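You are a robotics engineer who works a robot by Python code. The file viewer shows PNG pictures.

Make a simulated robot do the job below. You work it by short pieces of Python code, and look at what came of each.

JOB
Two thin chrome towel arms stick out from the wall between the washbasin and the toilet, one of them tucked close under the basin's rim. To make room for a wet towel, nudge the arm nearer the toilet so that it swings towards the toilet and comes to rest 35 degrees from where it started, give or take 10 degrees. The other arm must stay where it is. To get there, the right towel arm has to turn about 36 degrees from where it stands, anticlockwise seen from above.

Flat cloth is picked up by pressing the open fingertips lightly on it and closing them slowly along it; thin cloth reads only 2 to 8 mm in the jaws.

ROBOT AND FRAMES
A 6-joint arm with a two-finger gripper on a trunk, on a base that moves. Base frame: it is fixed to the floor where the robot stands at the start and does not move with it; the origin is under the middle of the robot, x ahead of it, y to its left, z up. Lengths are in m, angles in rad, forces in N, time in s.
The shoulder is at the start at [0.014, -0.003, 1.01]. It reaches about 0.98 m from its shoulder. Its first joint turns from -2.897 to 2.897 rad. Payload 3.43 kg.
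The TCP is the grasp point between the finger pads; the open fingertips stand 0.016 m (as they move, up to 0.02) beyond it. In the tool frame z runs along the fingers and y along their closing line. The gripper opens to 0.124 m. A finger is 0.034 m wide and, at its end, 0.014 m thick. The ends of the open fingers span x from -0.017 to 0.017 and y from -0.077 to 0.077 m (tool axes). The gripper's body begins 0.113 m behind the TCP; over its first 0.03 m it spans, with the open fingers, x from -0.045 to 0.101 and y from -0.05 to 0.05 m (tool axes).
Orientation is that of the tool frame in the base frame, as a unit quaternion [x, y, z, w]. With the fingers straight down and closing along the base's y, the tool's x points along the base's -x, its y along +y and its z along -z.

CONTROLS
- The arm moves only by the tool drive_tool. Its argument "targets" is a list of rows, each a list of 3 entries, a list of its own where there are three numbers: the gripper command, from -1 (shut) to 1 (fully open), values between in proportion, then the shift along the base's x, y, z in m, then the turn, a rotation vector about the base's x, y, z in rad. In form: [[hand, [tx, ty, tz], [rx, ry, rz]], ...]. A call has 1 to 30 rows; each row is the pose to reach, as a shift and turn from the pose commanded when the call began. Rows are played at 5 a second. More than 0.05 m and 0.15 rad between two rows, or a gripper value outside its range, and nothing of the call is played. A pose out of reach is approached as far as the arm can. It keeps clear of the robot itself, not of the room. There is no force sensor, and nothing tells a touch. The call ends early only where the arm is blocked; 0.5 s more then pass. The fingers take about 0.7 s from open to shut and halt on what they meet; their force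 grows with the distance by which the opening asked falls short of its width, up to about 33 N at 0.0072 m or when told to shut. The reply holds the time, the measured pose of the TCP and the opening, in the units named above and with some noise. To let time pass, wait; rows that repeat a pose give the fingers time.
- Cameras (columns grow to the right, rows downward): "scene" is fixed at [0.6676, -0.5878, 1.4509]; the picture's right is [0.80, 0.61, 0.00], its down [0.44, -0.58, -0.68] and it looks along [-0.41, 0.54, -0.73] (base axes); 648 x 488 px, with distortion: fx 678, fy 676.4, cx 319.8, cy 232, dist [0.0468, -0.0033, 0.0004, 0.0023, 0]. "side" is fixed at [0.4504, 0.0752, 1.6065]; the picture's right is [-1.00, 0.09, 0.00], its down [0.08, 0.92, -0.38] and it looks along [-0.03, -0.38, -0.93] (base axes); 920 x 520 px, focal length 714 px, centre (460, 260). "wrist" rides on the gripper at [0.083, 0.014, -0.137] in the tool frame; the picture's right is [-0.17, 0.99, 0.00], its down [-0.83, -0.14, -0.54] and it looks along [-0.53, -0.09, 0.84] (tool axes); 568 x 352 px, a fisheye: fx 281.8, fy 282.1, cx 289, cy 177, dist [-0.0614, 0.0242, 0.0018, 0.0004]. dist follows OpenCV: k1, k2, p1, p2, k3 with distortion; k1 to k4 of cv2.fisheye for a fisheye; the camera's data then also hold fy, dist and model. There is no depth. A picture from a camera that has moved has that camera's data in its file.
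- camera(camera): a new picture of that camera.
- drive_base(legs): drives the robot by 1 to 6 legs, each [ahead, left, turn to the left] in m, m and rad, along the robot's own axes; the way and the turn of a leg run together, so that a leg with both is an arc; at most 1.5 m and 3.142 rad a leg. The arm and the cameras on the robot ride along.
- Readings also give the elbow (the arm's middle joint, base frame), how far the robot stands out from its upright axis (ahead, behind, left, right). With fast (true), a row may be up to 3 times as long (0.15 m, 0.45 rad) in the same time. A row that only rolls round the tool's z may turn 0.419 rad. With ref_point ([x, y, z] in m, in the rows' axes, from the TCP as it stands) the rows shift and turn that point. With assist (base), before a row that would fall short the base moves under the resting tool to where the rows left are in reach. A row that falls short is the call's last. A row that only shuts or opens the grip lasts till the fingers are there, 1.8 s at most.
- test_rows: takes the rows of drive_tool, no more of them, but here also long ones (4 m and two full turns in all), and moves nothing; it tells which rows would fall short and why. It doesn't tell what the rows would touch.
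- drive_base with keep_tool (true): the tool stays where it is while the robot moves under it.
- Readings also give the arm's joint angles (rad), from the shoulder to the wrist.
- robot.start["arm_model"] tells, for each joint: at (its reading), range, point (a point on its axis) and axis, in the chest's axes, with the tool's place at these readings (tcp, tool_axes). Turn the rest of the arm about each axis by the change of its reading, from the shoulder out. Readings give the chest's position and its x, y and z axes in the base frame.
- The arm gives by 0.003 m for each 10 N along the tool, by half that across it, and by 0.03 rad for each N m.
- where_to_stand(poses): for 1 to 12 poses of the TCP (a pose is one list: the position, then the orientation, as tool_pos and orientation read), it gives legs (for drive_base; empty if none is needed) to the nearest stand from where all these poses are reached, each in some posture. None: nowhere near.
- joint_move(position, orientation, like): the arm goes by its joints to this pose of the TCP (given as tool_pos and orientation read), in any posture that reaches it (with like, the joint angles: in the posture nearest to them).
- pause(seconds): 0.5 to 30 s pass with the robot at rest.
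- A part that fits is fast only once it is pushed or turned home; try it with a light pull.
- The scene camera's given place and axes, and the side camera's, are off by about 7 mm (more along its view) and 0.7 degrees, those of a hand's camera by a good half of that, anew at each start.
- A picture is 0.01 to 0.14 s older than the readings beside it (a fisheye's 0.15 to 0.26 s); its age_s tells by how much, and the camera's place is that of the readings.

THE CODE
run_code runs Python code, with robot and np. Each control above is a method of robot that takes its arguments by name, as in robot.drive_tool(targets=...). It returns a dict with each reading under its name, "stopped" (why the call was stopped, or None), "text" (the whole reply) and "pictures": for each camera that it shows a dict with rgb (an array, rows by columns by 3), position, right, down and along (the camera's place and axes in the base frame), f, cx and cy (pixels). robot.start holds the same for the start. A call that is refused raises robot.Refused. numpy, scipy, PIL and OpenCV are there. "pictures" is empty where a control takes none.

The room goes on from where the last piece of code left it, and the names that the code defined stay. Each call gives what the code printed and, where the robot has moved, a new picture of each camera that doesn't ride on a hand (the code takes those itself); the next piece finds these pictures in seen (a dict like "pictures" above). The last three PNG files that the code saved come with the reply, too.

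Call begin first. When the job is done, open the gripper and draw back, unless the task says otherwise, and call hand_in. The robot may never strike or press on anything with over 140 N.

Request:
begin()

```text
The code runs in /workdir/runs/start0.
time_s: 0.0
tool_pos: [0.2436, -0.3828, 0.9914]
orientation: [-0.001, 1.0, 0.001, 0.0]
gripper_width: 0.1241
joint angles: [1.021, 0.093, 0.0, 1.813, -0.002, 1.236, -1.021]
elbow: [0.0493, -0.0592, 1.3428]
robot x, y, heading: [-0.0074, -0.0031, 0.0]
stands out: [0.325, 0.312, 0.372, 0.458]
chest position: [-0.0067, -0.0055, 1.0084]
chest axes: [[1.0, 0.0017, 0.0012], [-0.0017, 1.0, 0.0032], [-0.0012, -0.0032, 1.0]]
at 0 s; pictures: scene, side
```

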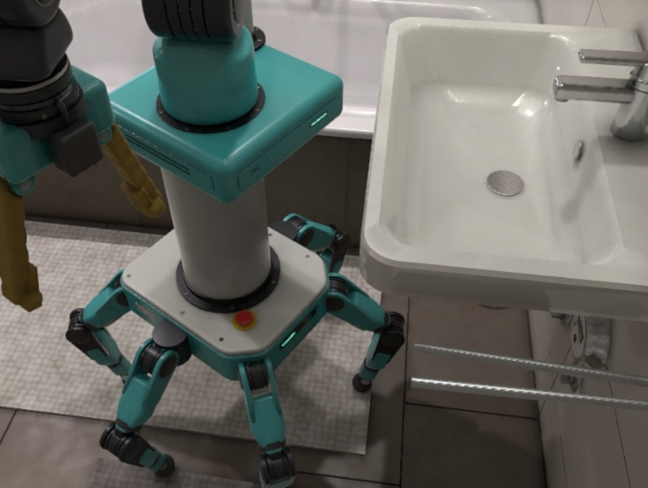

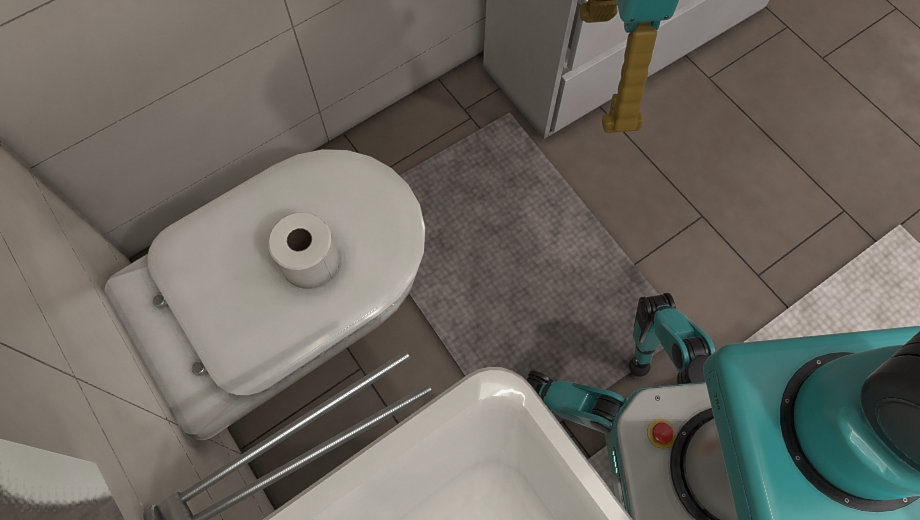

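```python
import cv2, json
from PIL import Image
s=robot.start
for k,v in s.items():
    if k!='pictures': print(k, v)
for n,p in s['pictures'].items():
    print(n,{k:(v if k!='rgb' else v.shape) for k,v in p.items()})
P0=s['pictures']
def crop(p,box,sc,name):
    im=Image.fromarray(p['rgb']).crop(box); im=im.resize((im.width*sc,im.height*sc),Image.BICUBIC); im.save(name)
crop(P0['scene'],(388,290,648,450),4,'a.png')
crop(P0['side'],(120,330,460,520),4,'b.png')
w=robot.camera(camera='wrist')
print({k:(v if k!='rgb' else v.shape) for k,v in w['pictures']['wrist'].items()})
Image.fromarray(w['pictures']['wrist']['rgb']).save('c.png')
```

```text
stopped None
text time_s: 0.0
tool_pos: [0.2436, -0.3828, 0.9914]
orientation: [-0.001, 1.0, 0.001, 0.0]
gripper_width: 0.1241
joint angles: [1.021, 0.093, 0.0, 1.813, -0.002, 1.236, -1.021]
elbow: [0.0493, -0.0592, 1.3428]
robot x, y, heading: [-0.0074, -0.0031, 0.0]
stands out: [0.325, 0.312, 0.372, 0.458]
chest position: [-0.0067, -0.0055, 1.0084]
chest axes: [[1.0, 0.0017, 0.0012], [-0.0017, 1.0, 0.0032], [-0.0012, -0.0032, 1.0]]
time_s 0.0
tool_pos [0.2436, -0.3828, 0.9914]
orientation [-0.001, 1.0, 0.001, 0.0]
gripper_width 0.1241
joint angles [1.021, 0.093, 0.0, 1.813, -0.002, 1.236, -1.021]
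elbow [0.0493, -0.0592, 1.3428]
robot x, y, heading [-0.0074, -0.0031, 0.0]
stands out [0.325, 0.312, 0.372, 0.458]
chest position [-0.0067, -0.0055, 1.0084]
chest axes [[1.0, 0.0017, 0.0012], [-0.0017, 1.0, 0.0032], [-0.0012, -0.0032, 1.0]]
arm_model {'at': [1.02172, 0.09233, 0.0, 1.81252, -0.0014, 1.23499, -1.02189], 'range': [[-2.86234, 2.86234], [-1.46608, 2.05949], [0.0, 0.0], [0.03491, 2.56563], [-2.86234, 2.86234], [-2.00713, 2.00713], [-3.00197, 3.00197]], 'point': [[0.021, 0.0022, -0.1658], [0.0212, 0.0028, 0.0017], [0.0262, -0.0049, 0.1028], [0.0576, -0.0551, 0.3353], [0.1243, -0.1641, 0.3314], [0.2521, -0.3735, 0.2469], [0.252, -0.3739, 0.1769]], 'axis': [[-0.0012, -0.0032, -1.0], [0.853, 0.5219, -0.0027], [0.0, 0.0, 0.0], [0.853, 0.5219, -0.0027], [0.4927, -0.8069, -0.3258], [0.8528, 0.5223, -0.0041], [-0.0015, -0.0055, -1.0]], 'slides': [False, False, False, False, False, False, False], 'tcp': [0.2517, -0.3749, -0.0131], 'tool_axes': [[-1.0, -0.0006, 0.0015], [-0.0006, 1.0, -0.0055], [-0.0015, -0.0055, -1.0]]}
scene {'position': array([ 0.6676, -0.5878,  1.4509]), 'right': array([0.7957, 0.6057, 0.    ]), 'down': array([ 0.443, -0.582, -0.682]), 'along': array([-0.4131,  0.5426, -0.7314]), 'f': 678.0, 'cx': 319.8, 'cy': 232.0, 'fy': 676.4, 'dist': array([ 0.0468, -0.0033,  0.0004,  0.0023,  0.    ]), 'model': 'radial', 'age_s': 0.021, 'rgb': (488, 648, 3)}
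wrist {'position': array([ 0.1612, -0.3681,  1.1292]), 'right': array([0.1642, 0.9865, 0.0022]), 'down': array([ 0.83  , -0.1395,  0.5399]), 'along': array([ 0.5329, -0.0868, -0.8417]), 'f': 281.8, 'cx': 289.0, 'cy': 177.0, 'fy': 282.1, 'dist': array([-0.0614,  0.0242,  0.0018,  0.0004]), 'model': 'fisheye', 'age_s': 0.25, 'rgb': (352, 568, 3)}
side {'position': array([0.4504, 0.0752, 1.6065]), 'right': array([-0.996 ,  0.0897,  0.    ]), 'down': array([ 0.083 ,  0.9215, -0.3793]), 'along': array([-0.034 , -0.3778, -0.9253]), 'f': 714.3, 'cx': 460.0, 'cy': 260.0, 'age_s': 0.035, 'rgb': (520, 920, 3)}
{'position': array([ 0.1612, -0.3681,  1.1292]), 'right': array([0.1642, 0.9865, 0.0022]), 'down': array([ 0.83  , -0.1395,  0.5399]), 'along': array([ 0.5329, -0.0868, -0.8417]), 'f': 281.8, 'cx': 289.0, 'cy': 177.0, 'fy': 282.1, 'dist': array([-0.0614,  0.0242,  0.0018,  0.0004]), 'model': 'fisheye', 'age_s': 0.25, 'rgb': (352, 568, 3)}
at 0 s; pictures: a.png, b.png, c.png
```

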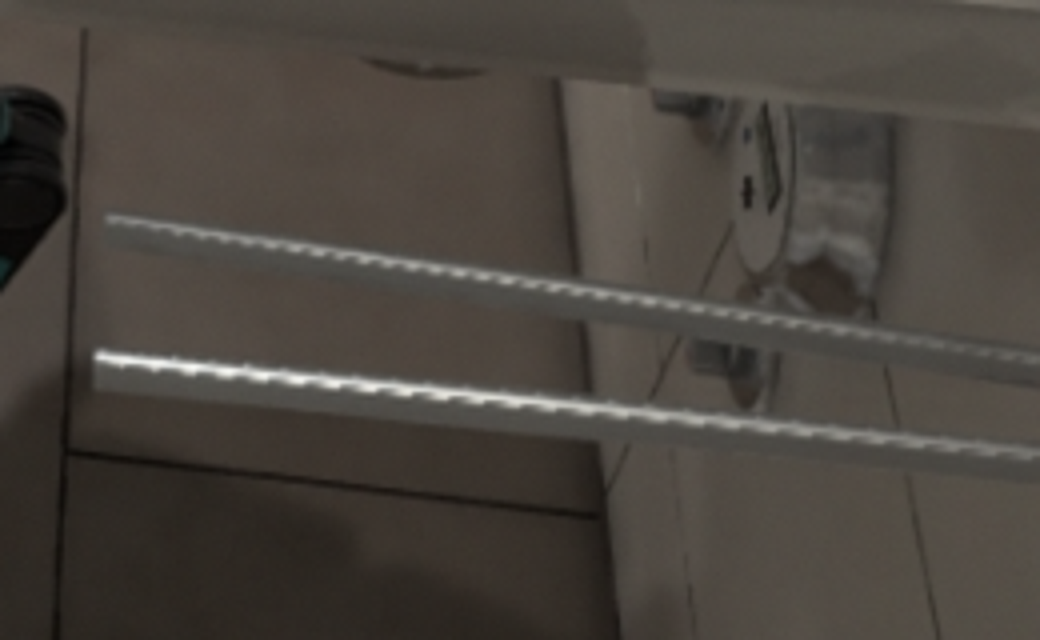

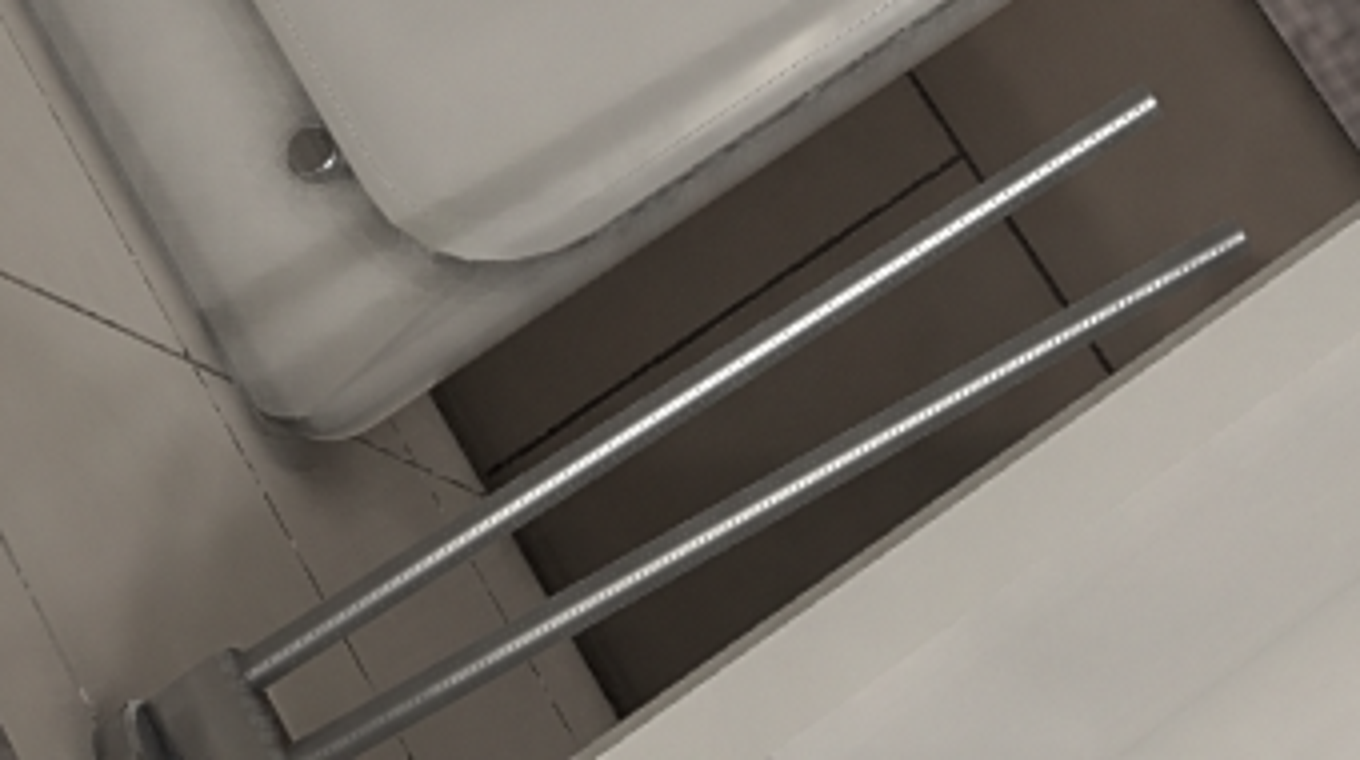

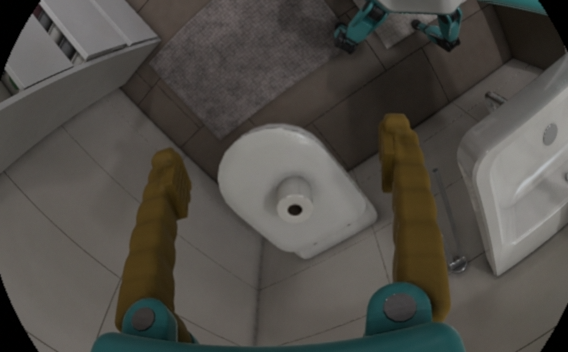

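```python
def ray(p,u,v):
    fy=p.get('fy',p['f'])
    K=np.array([[p['f'],0,p['cx']],[0,fy,p['cy']],[0,0,1.]])
    pt=np.array([[[u,v]]],float)
    m=p.get('model')
    if m=='fisheye': x,y=cv2.fisheye.undistortPoints(pt,K,np.array(p['dist']))[0,0]
    elif m=='radial': x,y=cv2.undistortPoints(pt,K,np.array(p['dist']))[0,0]
    else: x,y=(u-p['cx'])/p['f'],(v-p['cy'])/fy
    d=p['along']+x*p['right']+y*p['down']
    return np.array(p['position']),d/np.linalg.norm(d)
def proj(p,X):
    X=np.atleast_2d(np.array(X,float))-p['position']
    c=np.c_[X@p['right'],X@p['down'],X@p['along']]
    fy=p.get('fy',p['f'])
    K=np.array([[p['f'],0,p['cx']],[0,fy,p['cy']],[0,0,1.]])
    m=p.get('model')
    if m=='fisheye': return cv2.fisheye.projectPoints(c[None],np.zeros(3),np.zeros(3),K,np.array(p['dist']))[0][0]
    return cv2.projectPoints(c,np.zeros(3),np.zeros(3),K,np.array(p['dist']) if m=='radial' else np.zeros(5))[0][:,0]
def tri(rs):
    A=np.zeros((3,3));b=np.zeros(3)
    for o,d in rs:
        M=np.eye(3)-np.outer(d,d);A+=M;b+=M@o
    X=np.linalg.solve(A,b)
    return X,[np.linalg.norm(np.cross(X-o,d)) for o,d in rs]
def atz(r,z):
    o,d=r;return o+d*(z-o[2])/d[2]
sc=lambda x,y:ray(P0['scene'],388+x/4-.5,290+y/4-.5)
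sd=lambda x,y:ray(P0['side'],120+x/4-.5,330+y/4-.5)
tA,e=tri([sc(95,370),sd(1152,100)]);print(tA,e)
tB,e=tri([sc(106,230),sd(1242,238)]);print(tB,e)
for z in [tA[2],tB[2]]:
    print('z',z)
    print('A',atz(sd(1152,100),z),atz(sd(245,672),z),atz(sc(95,370),z),atz(sc(1040,463),z))
    print('B',atz(sd(1242,238),z),atz(sd(295,757),z),atz(sc(106,230),z),atz(sc(1040,367),z))
print(tri([ray(P0['scene'],366,240),ray(P0['side'],505,368)]))
crop(P0['wrist'],(380,120,540,300),6,'a.png')
crop(P0['side'],(130,470,230,520),10,'b.png')
```

```text
[ 0.49409138 -0.16823967  0.70534124] [np.float64(0.002834248971834521), np.float64(0.002834248971834701)]
[ 0.46881233 -0.12118019  0.70325779] [np.float64(0.0024716485740839084), np.float64(0.0024716485740839)]
z 0.7053412384195455
A [ 0.49676162 -0.16728245  0.70534124] [ 0.77864498 -0.01605874  0.70534124] [ 0.49138897 -0.16910401  0.70534124] [ 0.73091146 -0.0234697   0.70534124]
B [ 0.47109334 -0.11989181  0.70534124] [0.76247328 0.00948826 0.70534124] [ 0.46700841 -0.12321335  0.70534124] [0.71982157 0.00909343 0.70534124]
z 0.7032577895539668
A [ 0.4968688  -0.16784307  0.70325779] [ 0.77940387 -0.01626973  0.70325779] [ 0.49089655 -0.16793397  0.70325779] [ 0.73108838 -0.02189269  0.70325779]
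B [ 0.47114118 -0.12034286  0.70325779] [0.76319478 0.00933634 0.70325779] [ 0.46644786 -0.12191507  0.70325779] [0.7199675  0.01076144 0.70325779]
(array([ 0.37980104, -0.10878853,  0.83847999]), [np.float64(0.005128241422972518), np.float64(0.005128241422972486)])
at 0 s; pictures: a.png, b.png
```

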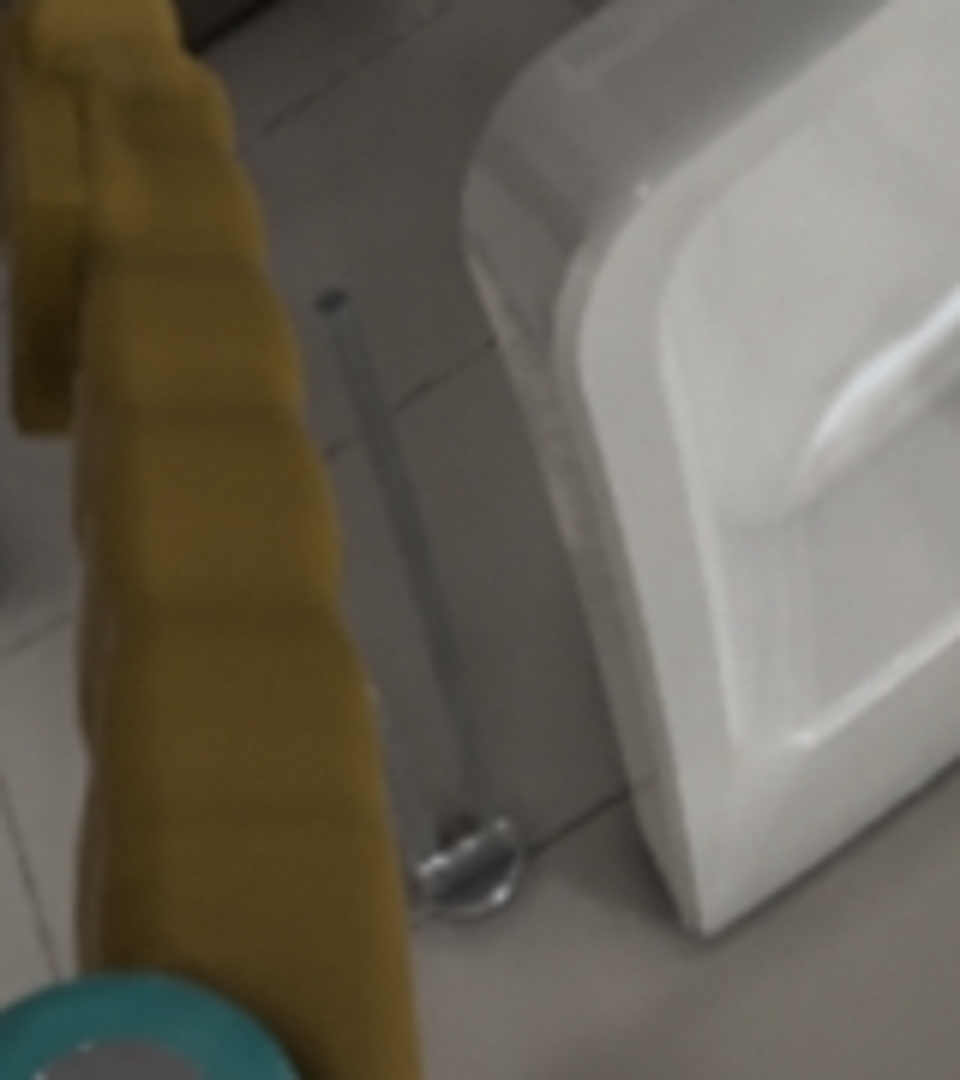

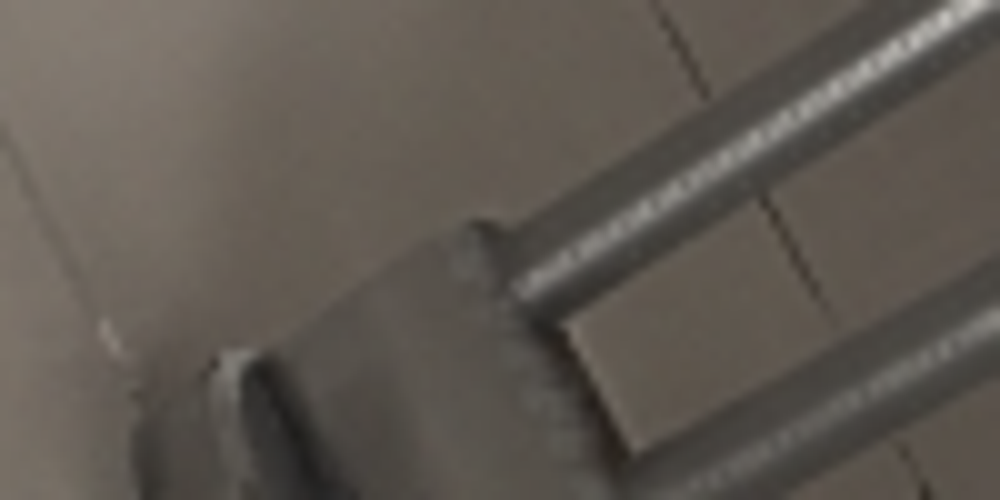

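```python
from scipy.spatial.transform import Rotation as R
cmd={'p':np.array(s['tool_pos']),'R':R.from_quat(s['orientation']),'g':1.0}
def Rdown(yaw,tilt=0,pitch=0):
    # yaw deg about z; tilt deg about tool x ; pitch about tool y
    return R.from_euler('z',yaw,degrees=True)*R.from_quat([0,1,0,0])*R.from_euler('x',tilt,degrees=True)*R.from_euler('y',pitch,degrees=True)
def play(poses,g=None,test=False):
    g=cmd['g'] if g is None else g
    rows=[[float(g),[float(a) for a in (p-cmd['p'])],[float(a) for a in (Q*cmd['R'].inv()).as_rotvec()]] for p,Q in poses]
    if test: return robot.test_rows(targets=rows)
    r=robot.drive_tool(targets=rows)
    if r['stopped']: 
        print('STOPPED',r['text']); cmd.update(p=np.array(r['tool_pos']),R=R.from_quat(r['orientation']),g=g)
    else: cmd.update(p=np.array(poses[-1][0]),R=poses[-1][1],g=g)
    print('tcp',r['tool_pos'],'err',np.round(np.array(r['tool_pos'])-cmd['p'],4),'rot',np.round((R.from_quat(r['orientation'])*cmd['R'].inv()).as_rotvec(),3),'w',r['gripper_width'],'q',r['joint angles'],'t',r['time_s'])
    return r
def move(p=None,Q=None,g=None,step=0.025,rs=0.08,test=False,nmin=1):
    p=cmd['p'] if p is None else np.array(p,float); Q=cmd['R'] if Q is None else Q
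    rv=(Q*cmd['R'].inv()).as_rotvec()
    n=int(max(nmin,np.ceil(np.linalg.norm(p-cmd['p'])/step),np.ceil(np.linalg.norm(rv)/rs)))
    poses=[(cmd['p']+(p-cmd['p'])*i/n,R.from_rotvec(rv*i/n)*cmd['R']) for i in range(1,n+1)]
    return play(poses,g,test)
def wrist(name=None,sc=2):
    robot.pause(seconds=0.5)
    p=robot.camera(camera='wrist')['pictures']['wrist']
    if name: crop(p,(0,0,568,352),sc,name)
    return p
print(move([0.47,-0.25,0.95],Rdown(30),test=True)['text'])
r=move([0.47,-0.25,0.95],Rdown(30))
W1=wrist('a.png',3)
```

```text
every row is in reach
tcp [0.4707, -0.2486, 0.954] err [0.0007 0.0014 0.004 ] rot [-0.009 -0.005  0.005] w 0.1241 q [0.49, 0.344, 0.0, 1.599, -0.003, 1.194, -1.016] t 2.8
at 3 s; pictures: scene, side, a.png
```

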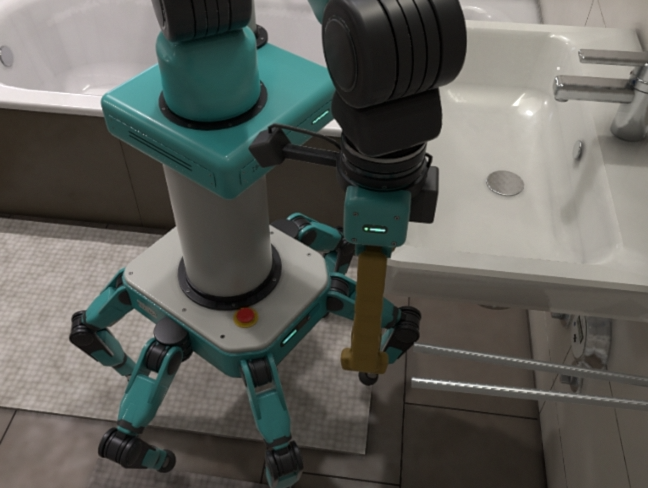

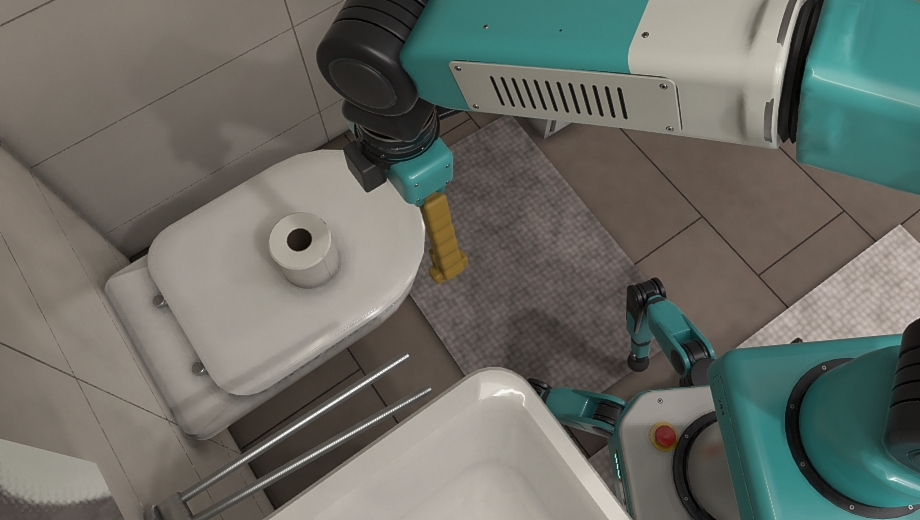

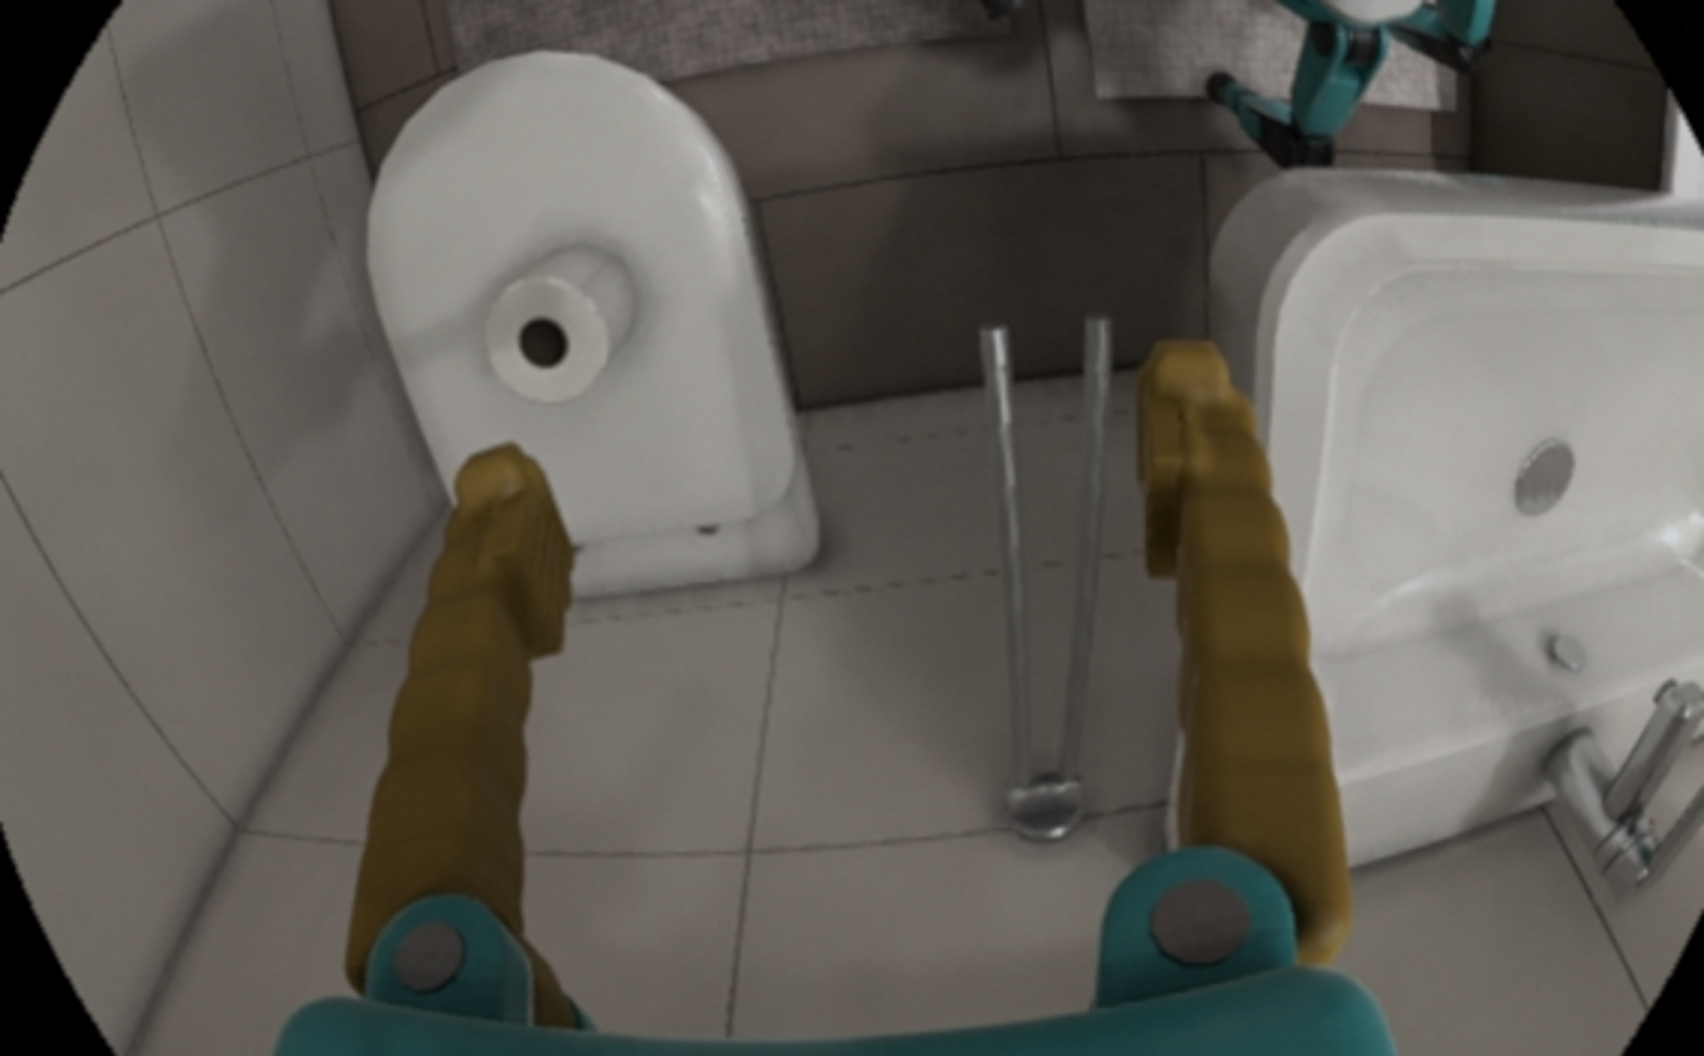

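```python
print(r['text'])
w1=lambda x,y:ray(W1,(x+.5)/3-.5,(y+.5)/3-.5)
print('A',tri([sc(95,370),sd(1152,100),w1(993,328)]))
print('B',tri([sc(106,230),sd(1242,238),w1(1098,319)]))
print('Aroot',tri([sd(245,672),w1(1023,783)]))
print('Broot',tri([sd(295,757),w1(1069,775)]))
for z in (0.70,0.71):
  print(atz(w1(993,328),z),atz(w1(1023,783),z),atz(w1(1098,319),z),atz(w1(1069,775),z))
r=move(g=-1,nmin=5)
print(r['text'])
W2=wrist('a.png',2)
```

```text
time_s: 2.8
tool_pos: [0.4707, -0.2486, 0.954]
orientation: [-0.261, 0.965, -0.005, 0.001]
gripper_width: 0.1241
joint angles: [0.49, 0.344, 0.0, 1.599, -0.003, 1.194, -1.016]
elbow: [0.1463, -0.0746, 1.318]
joints allow a turn about the tool's z of: [4.014, -1.92]
robot x, y, heading: [-0.0062, -0.008, -0.002]
stands out: [0.532, 0.322, 0.373, 0.38]
chest position: [-0.0079, -0.0047, 1.0101]
chest axes: [[1.0, 0.0038, 0.001], [-0.0038, 1.0, -0.0014], [-0.001, 0.0014, 1.0]]
A (array([ 0.49380409, -0.17004386,  0.70307004]), [np.float64(0.003297233989271233), np.float64(0.003729743141114742), np.float64(0.0036449161744759773)])
B (array([ 0.46875735, -0.12277121,  0.70086486]), [np.float64(0.003277720744036497), np.float64(0.0030781261508006615), np.float64(0.0034395897943715857)])
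Aroot (array([ 0.77739221, -0.0158317 ,  0.70946978]), [np.float64(0.0002979680344213229), np.float64(0.0002979680344212918)])
Broot (array([0.75964919, 0.01049315, 0.711039  ]), [np.float64(0.000984982352178476), np.float64(0.000984982352178433)])
[ 0.49387077 -0.17297895  0.7       ] [ 0.78736293 -0.00951763  0.7       ] [ 0.46877992 -0.12612062  0.7       ] [0.76935581 0.01914224 0.7       ]
[ 0.49121101 -0.17557066  0.71      ] [ 0.77716614 -0.01630711  0.71      ] [ 0.46676452 -0.12991567  0.71      ] [0.75962146 0.01161676 0.71      ]
tcp [0.4732, -0.2487, 0.9517] err [0.0032 0.0013 0.0017] rot [-0.007  0.002  0.002] w 0.0002 q [0.496, 0.351, 0.0, 1.59, -0.005, 1.199, -1.016] t 5.7
time_s: 5.7
tool_pos: [0.4732, -0.2487, 0.9517]
orientation: [-0.26, 0.966, -0.003, -0.002]
gripper_width: 0.0002
joint angles: [0.496, 0.351, 0.0, 1.59, -0.005, 1.199, -1.016]
elbow: [0.1476, -0.0738, 1.3159]
joints allow a turn about the tool's z of: [4.014, -1.92]
robot x, y, heading: [-0.0063, 0.001, 0.004]
stands out: [0.534, 0.309, 0.373, 0.37]
chest position: [-0.0062, -0.0005, 1.0095]
chest axes: [[1.0, 0.0036, -0.0022], [-0.0036, 1.0, 0.0004], [0.0022, -0.0004, 1.0]]
at 6 s; pictures: scene, side, a.png
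```

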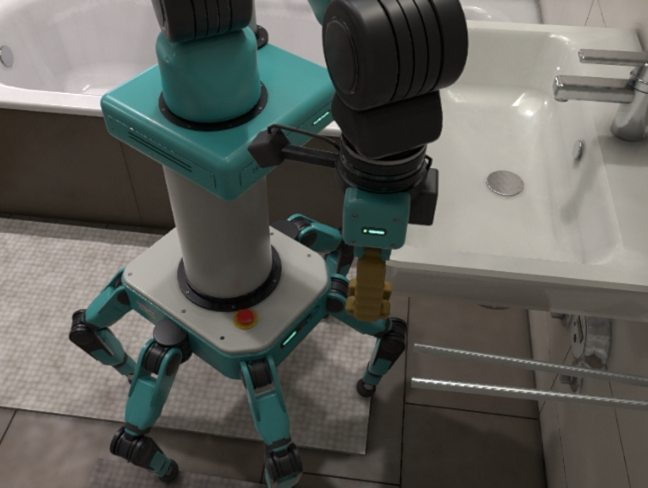

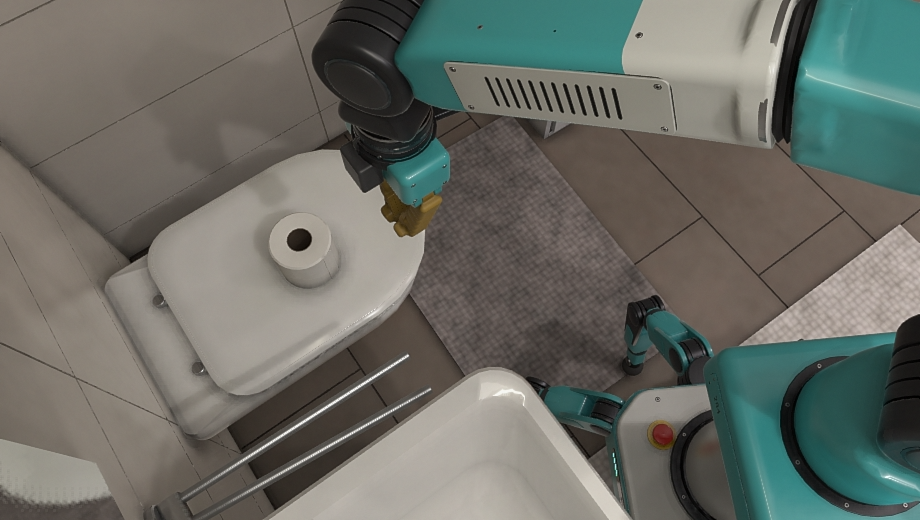

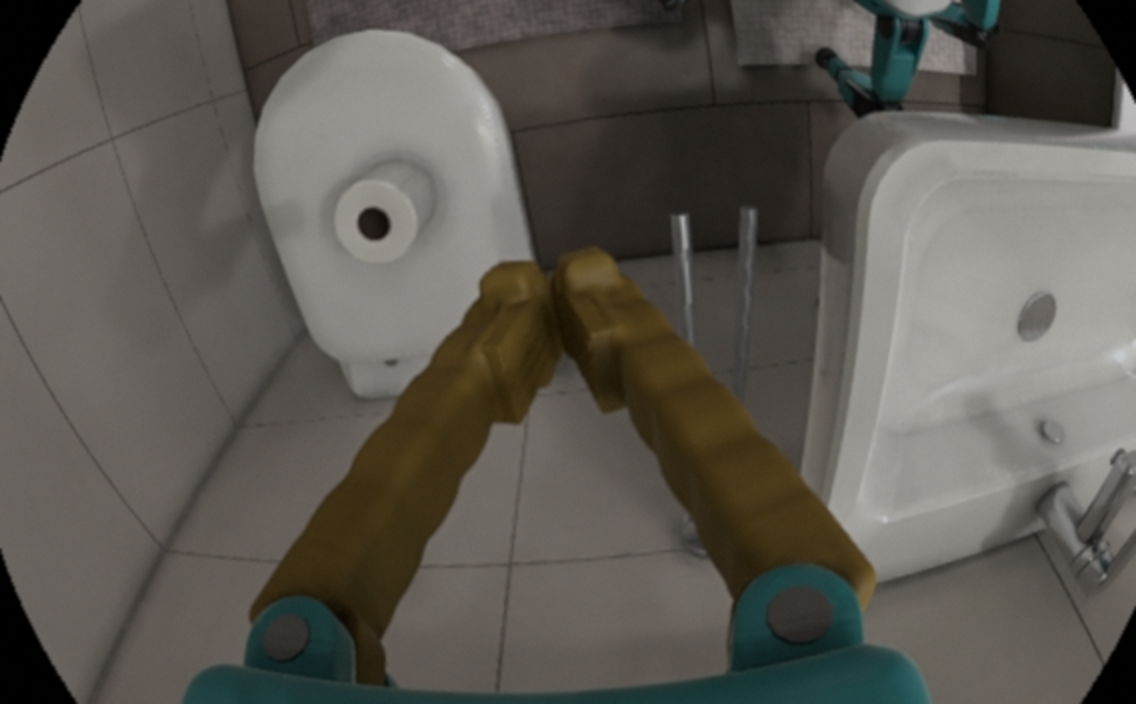

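```python
tipA=np.array([0.4935,-0.171,0.705]); rootA=np.array([0.779,-0.0155,0.705]); tipB=np.array([0.4685,-0.1235,0.705])
u=(tipA-rootA);u/=np.linalg.norm(u); n=np.cross([0,0,1],u); yaw0=np.degrees(np.arctan2(-u[1],-u[0]));print(u,n,yaw0,'A',tipA@n,'B',tipB@n)
for z in (0.80,0.85):
    for r_ in (ray(P0['side'],270,519),ray(P0['side'],470,375),ray(W2,402,235),ray(W2,411,125)):
        X=atz(r_,z);print(z,X.round(3),(X@n).round(3))
fc=tipA-0.027*u-0.025*n
T=fc+0.0695*n;print(T)
move(g=1,nmin=5)
move([T[0],T[1],0.95],Rdown(yaw0))
r=move([T[0],T[1],0.79])
W3=wrist('a.png',3)
```

```text
[-0.87818929 -0.47831326  0.        ] [ 0.47831326 -0.87818929  0.        ] 28.575295941698933 A 0.3862179604459245 B 0.33254613776922415
0.8 [0.648 0.024 0.8  ] 0.289
0.8 [ 0.422 -0.111  0.8  ] 0.3
0.8 [ 0.605 -0.014  0.8  ] 0.301
0.8 [ 0.448 -0.104  0.8  ] 0.305
0.85 [0.636 0.027 0.85 ] 0.28
0.85 [ 0.424 -0.1    0.85 ] 0.29
0.85 [ 0.568 -0.059  0.85 ] 0.323
0.85 [ 0.438 -0.134  0.85 ] 0.327
[ 0.53849605 -0.19716497  0.705     ]
tcp [0.4737, -0.2475, 0.9527] err [0.0037 0.0025 0.0027] rot [-0.007 -0.006  0.002] w 0.1239 q [0.496, 0.337, 0.0, 1.606, -0.005, 1.189, -1.018] t 8.5
tcp [0.5399, -0.1929, 0.9489] err [ 0.0014  0.0043 -0.0011] rot [-0.008 -0.    -0.001] w 0.1239 q [0.349, 0.461, 0.0, 1.435, -0.007, 1.243, -0.845] t 10.7
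tcp [0.539, -0.1964, 0.7959] err [0.0005 0.0008 0.0059] rot [-0.009 -0.006 -0.001] w 0.1239 q [0.354, 0.642, 0.0, 1.583, -0.007, 0.909, -0.848] t 13.1
at 14 s; pictures: scene, side, a.png
```

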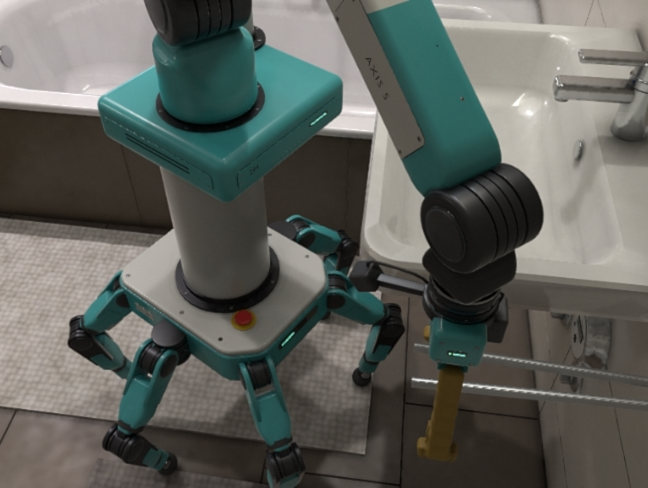

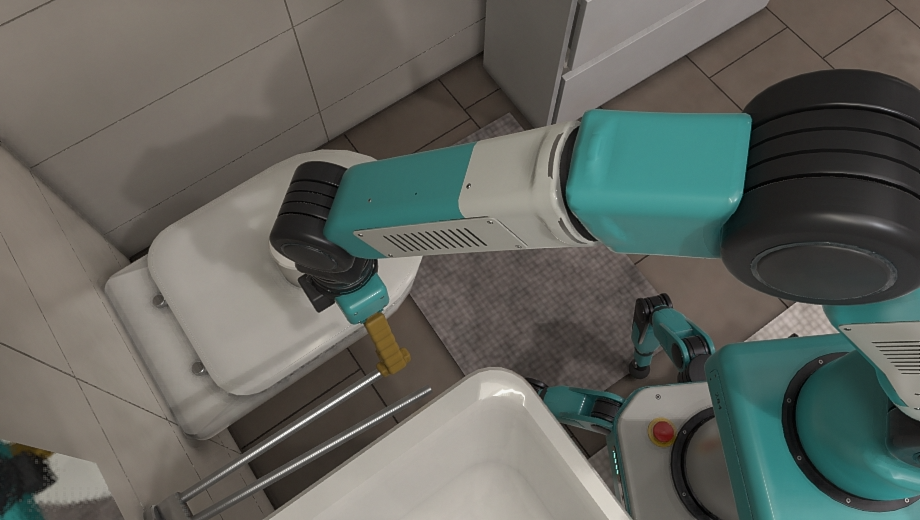

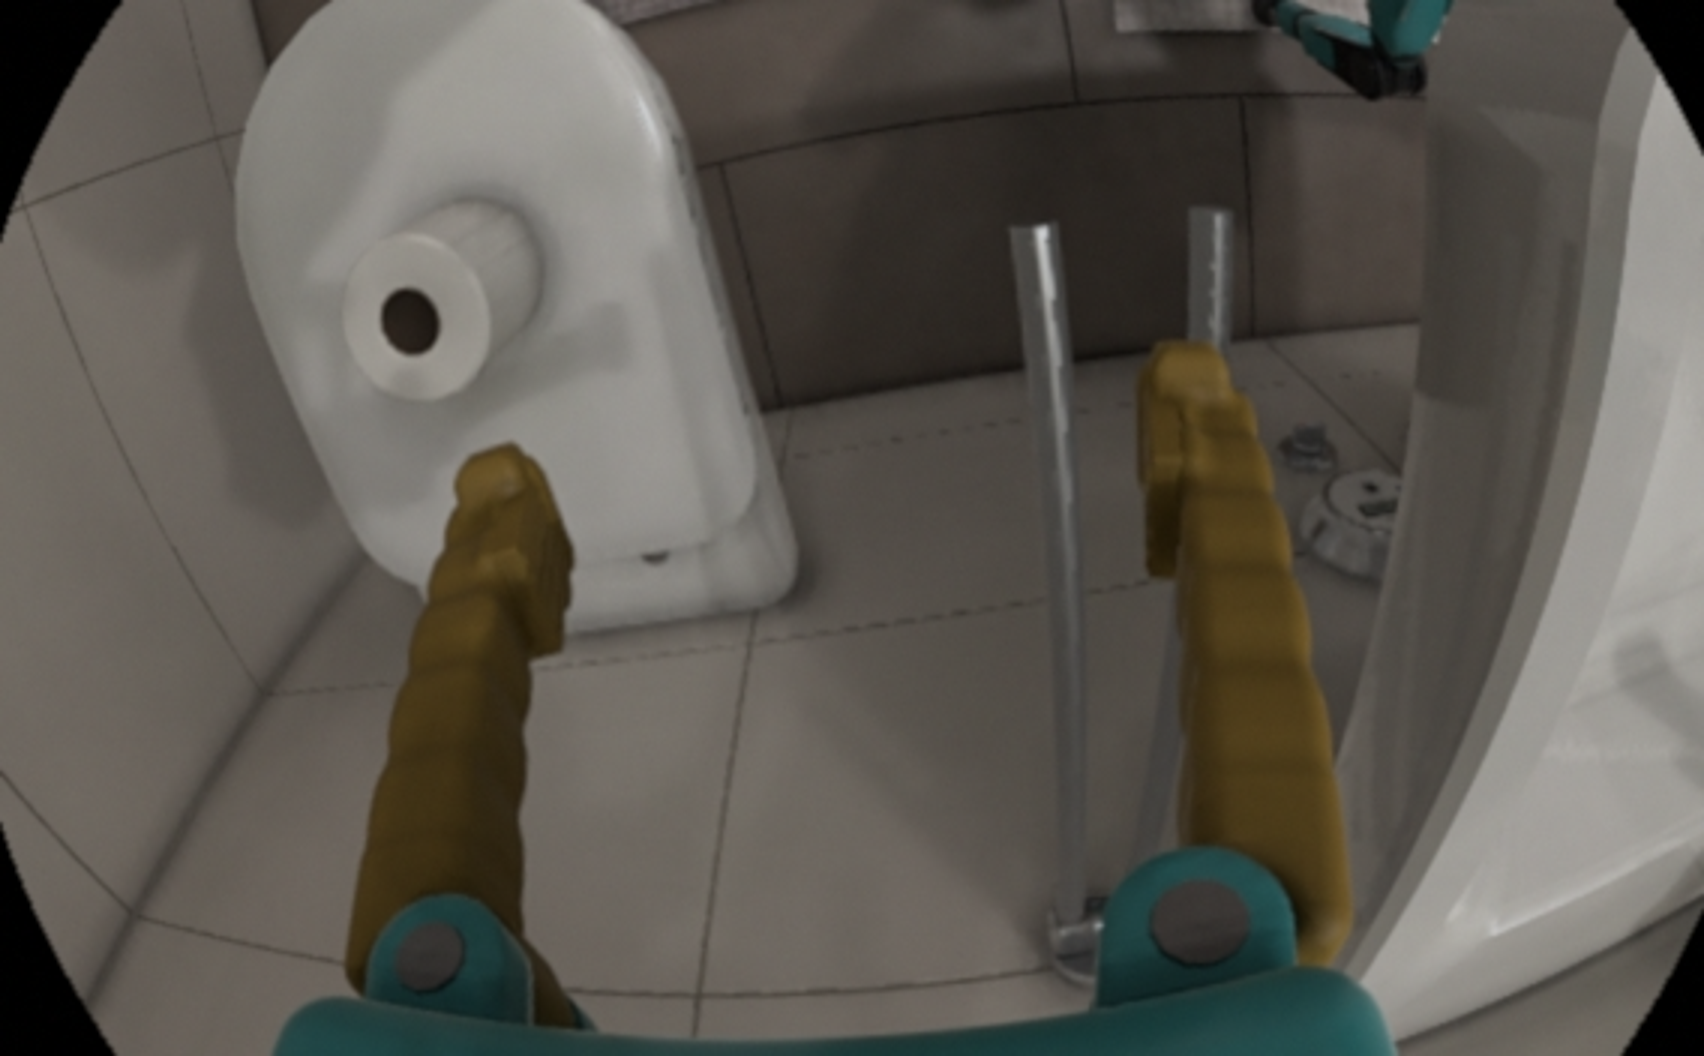

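```python
w3=lambda x,y:ray(W3,(x+.5)/3-.5,(y+.5)/3-.5)
for nm,rs in (('A',[w1(993,328),w3(1034,227)]),('B',[w1(1098,319),w3(1211,210)]),('A',[sc(95,370),sd(1152,100),w1(993,328),w3(1034,227)]),('B',[sc(106,230),sd(1242,238),w1(1098,319),w3(1211,210)])):
    X,e=tri(rs);print(nm,X.round(4),np.round(e,4),'n',(X@n).round(4),'u',(X@u).round(4))
for px in ((1034,227),(1011,229),(1058,225),(1211,210),(1189,210),(1233,210),(1072,900)):
    X=atz(w3(*px),0.705);print(px,X.round(4),'n',(X@n).round(4),'u',(X@u).round(4))
print('finger n,u',fc@n,fc@u)
def overlay(p,r,name,sc=3):
    im=cv2.resize(p['rgb'],None,fx=sc,fy=sc,interpolation=cv2.INTER_CUBIC)
    Q=R.from_quat(r['orientation']);t=np.array(r['tool_pos'])
    pts=np.array([t+Q.apply([x,y,0.016]) for x,y in ((-.017,.062),(-.017,.077),(.017,.077),(.017,.062))])
    low=pts.copy();low[:,2]=0.705
    for q,c in ((pts,(255,0,0)),(low,(0,255,0))):
        cv2.polylines(im,[((proj(p,q)+.5)*sc).astype(np.int32)],True,c,1)
    Image.fromarray(im).save(name)
r=robot.pause(seconds=0.5);print(r['text'])
W3b=robot.camera(camera='wrist')['pictures']['wrist']
overlay(W3b,r,'a.png')
```

```text
A [ 0.4849 -0.1791  0.7336] [0.0026 0.0026] n 0.3892 u -0.3402
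B [ 0.4613 -0.1399  0.7395] [0.0012 0.0012] n 0.3435 u -0.3382
A [ 0.4926 -0.1696  0.7025] [0.0024 0.0046 0.004  0.0038] n 0.3845 u -0.3515
B [ 0.4671 -0.1224  0.7013] [0.0018 0.0044 0.0042 0.0049] n 0.3309 u -0.3516
(1034, 227) [ 0.4886 -0.1693  0.705 ] n 0.3823 u -0.3481
(1011, 229) [ 0.4915 -0.175   0.705 ] n 0.3888 u -0.348
(1058, 225) [ 0.4854 -0.1632  0.705 ] n 0.3755 u -0.3482
(1211, 210) [ 0.4622 -0.123   0.705 ] n 0.3291 u -0.3471
(1189, 210) [ 0.4653 -0.1293  0.705 ] n 0.3361 u -0.3467
(1233, 210) [ 0.4591 -0.1166  0.705 ] n 0.322 u -0.3474
(1072, 900) [ 0.7753 -0.0073  0.705 ] n 0.3772 u -0.6774
finger n,u 0.3612179604459244 -0.3785948478419304
time_s: 14.1
tool_pos: [0.5401, -0.1919, 0.7946]
orientation: [-0.251, 0.968, -0.003, 0.0]
gripper_width: 0.1239
joint angles: [0.346, 0.642, 0.0, 1.587, -0.007, 0.909, -0.841]
elbow: [0.2304, -0.0821, 1.2587]
robot x, y, heading: [-0.0099, -0.0046, 0.004]
stands out: [0.6, 0.315, 0.374, 0.371]
chest position: [-0.0078, -0.0044, 1.0101]
chest axes: [[1.0, 0.0067, 0.0008], [-0.0067, 1.0, 0.0], [-0.0008, 0.0, 1.0]]
at 14 s; pictures: scene, side, a.png
```

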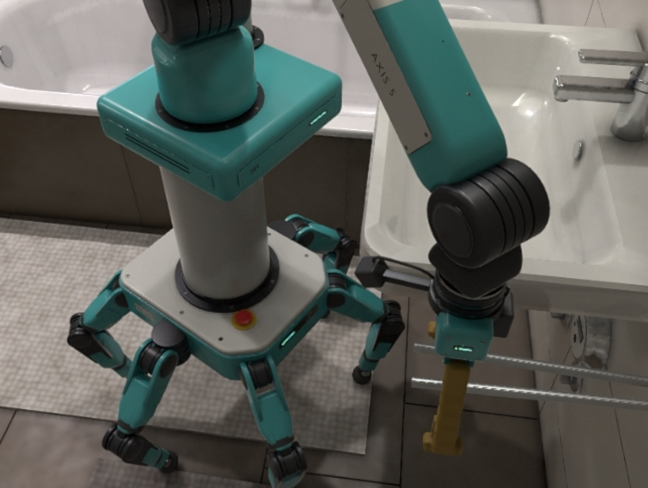

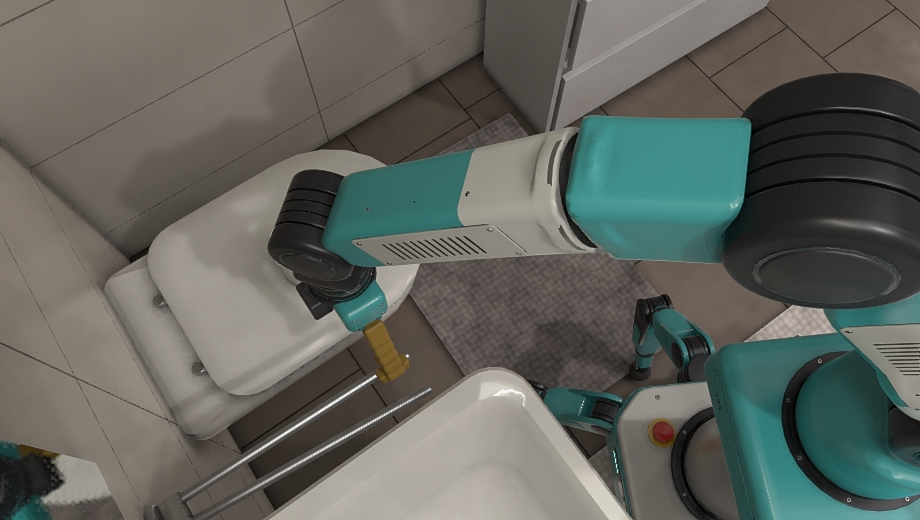

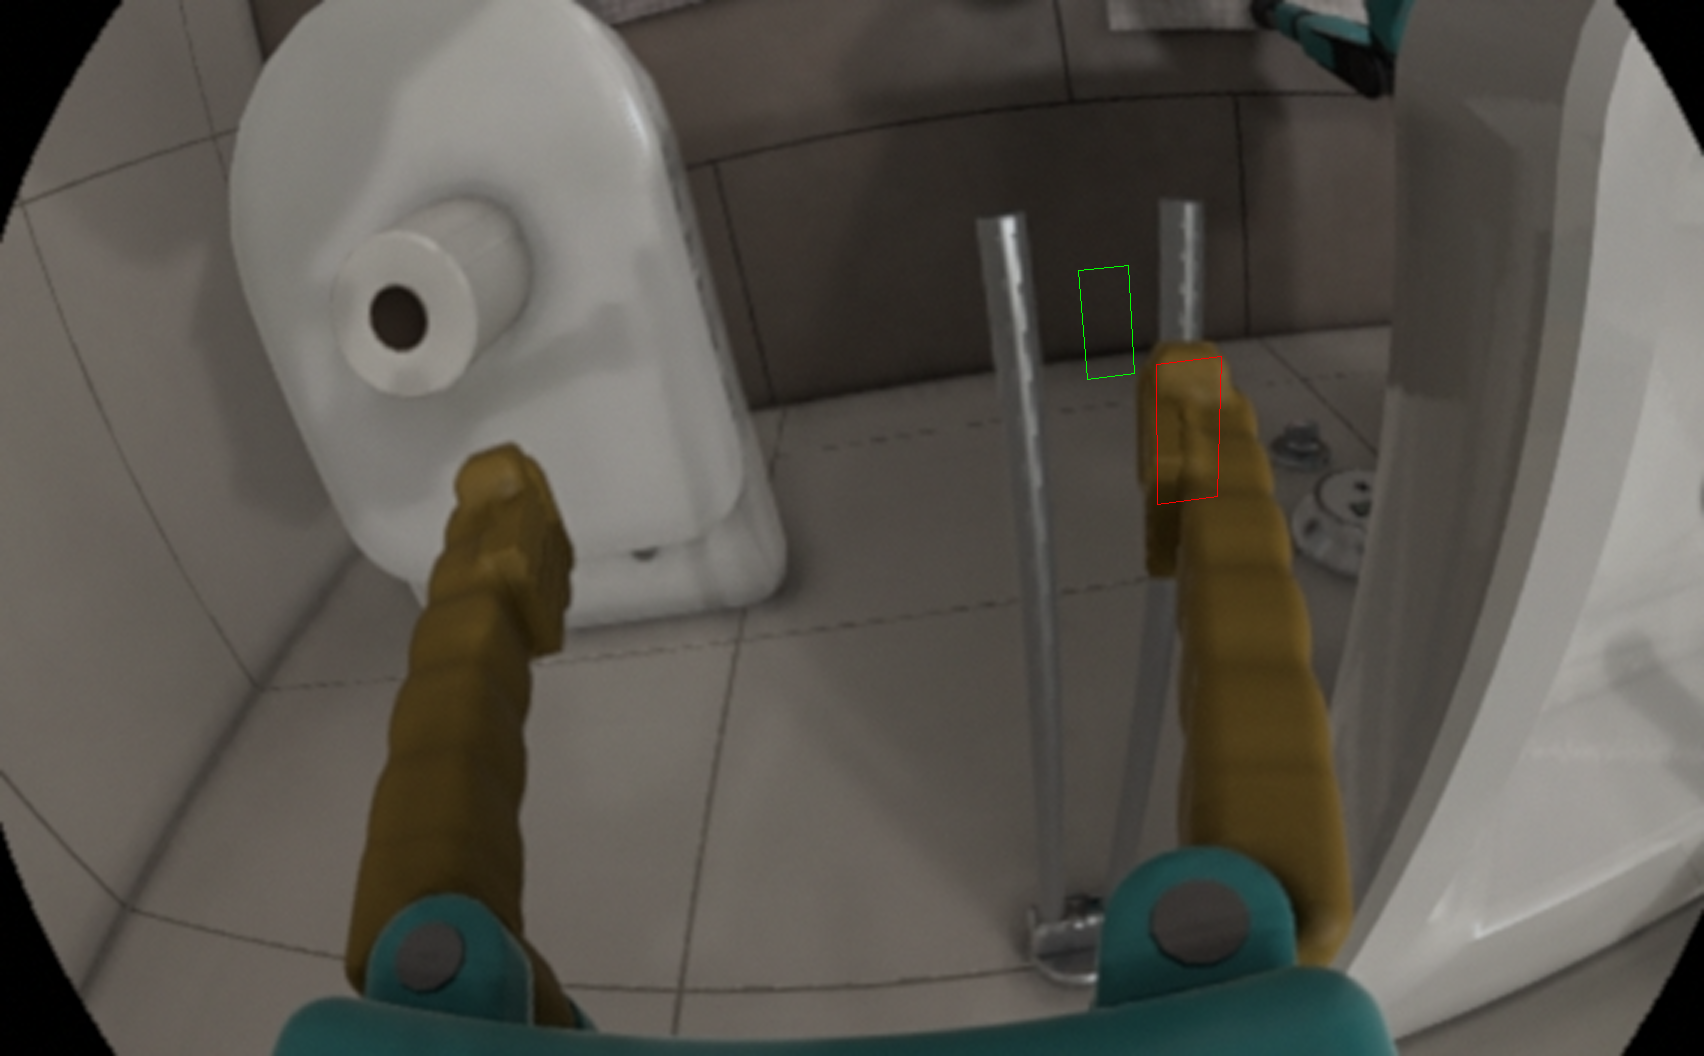

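```python
T2=T+0.001*n
move([T2[0],T2[1],0.742],step=0.012)
r=robot.pause(seconds=0.7);print(r['tool_pos'])
W4=robot.camera(camera='wrist')['pictures']['wrist']
overlay(W4,r,'a.png')
```

```text
tcp [0.5415, -0.1942, 0.745] err [0.0025 0.0038 0.003 ] rot [-0.007  0.002  0.   ] w 0.1239 q [0.353, 0.735, 0.0, 1.583, -0.005, 0.826, -0.848] t 15.6
[0.5382, -0.1963, 0.7452]
at 16 s; pictures: scene, side, a.png
```

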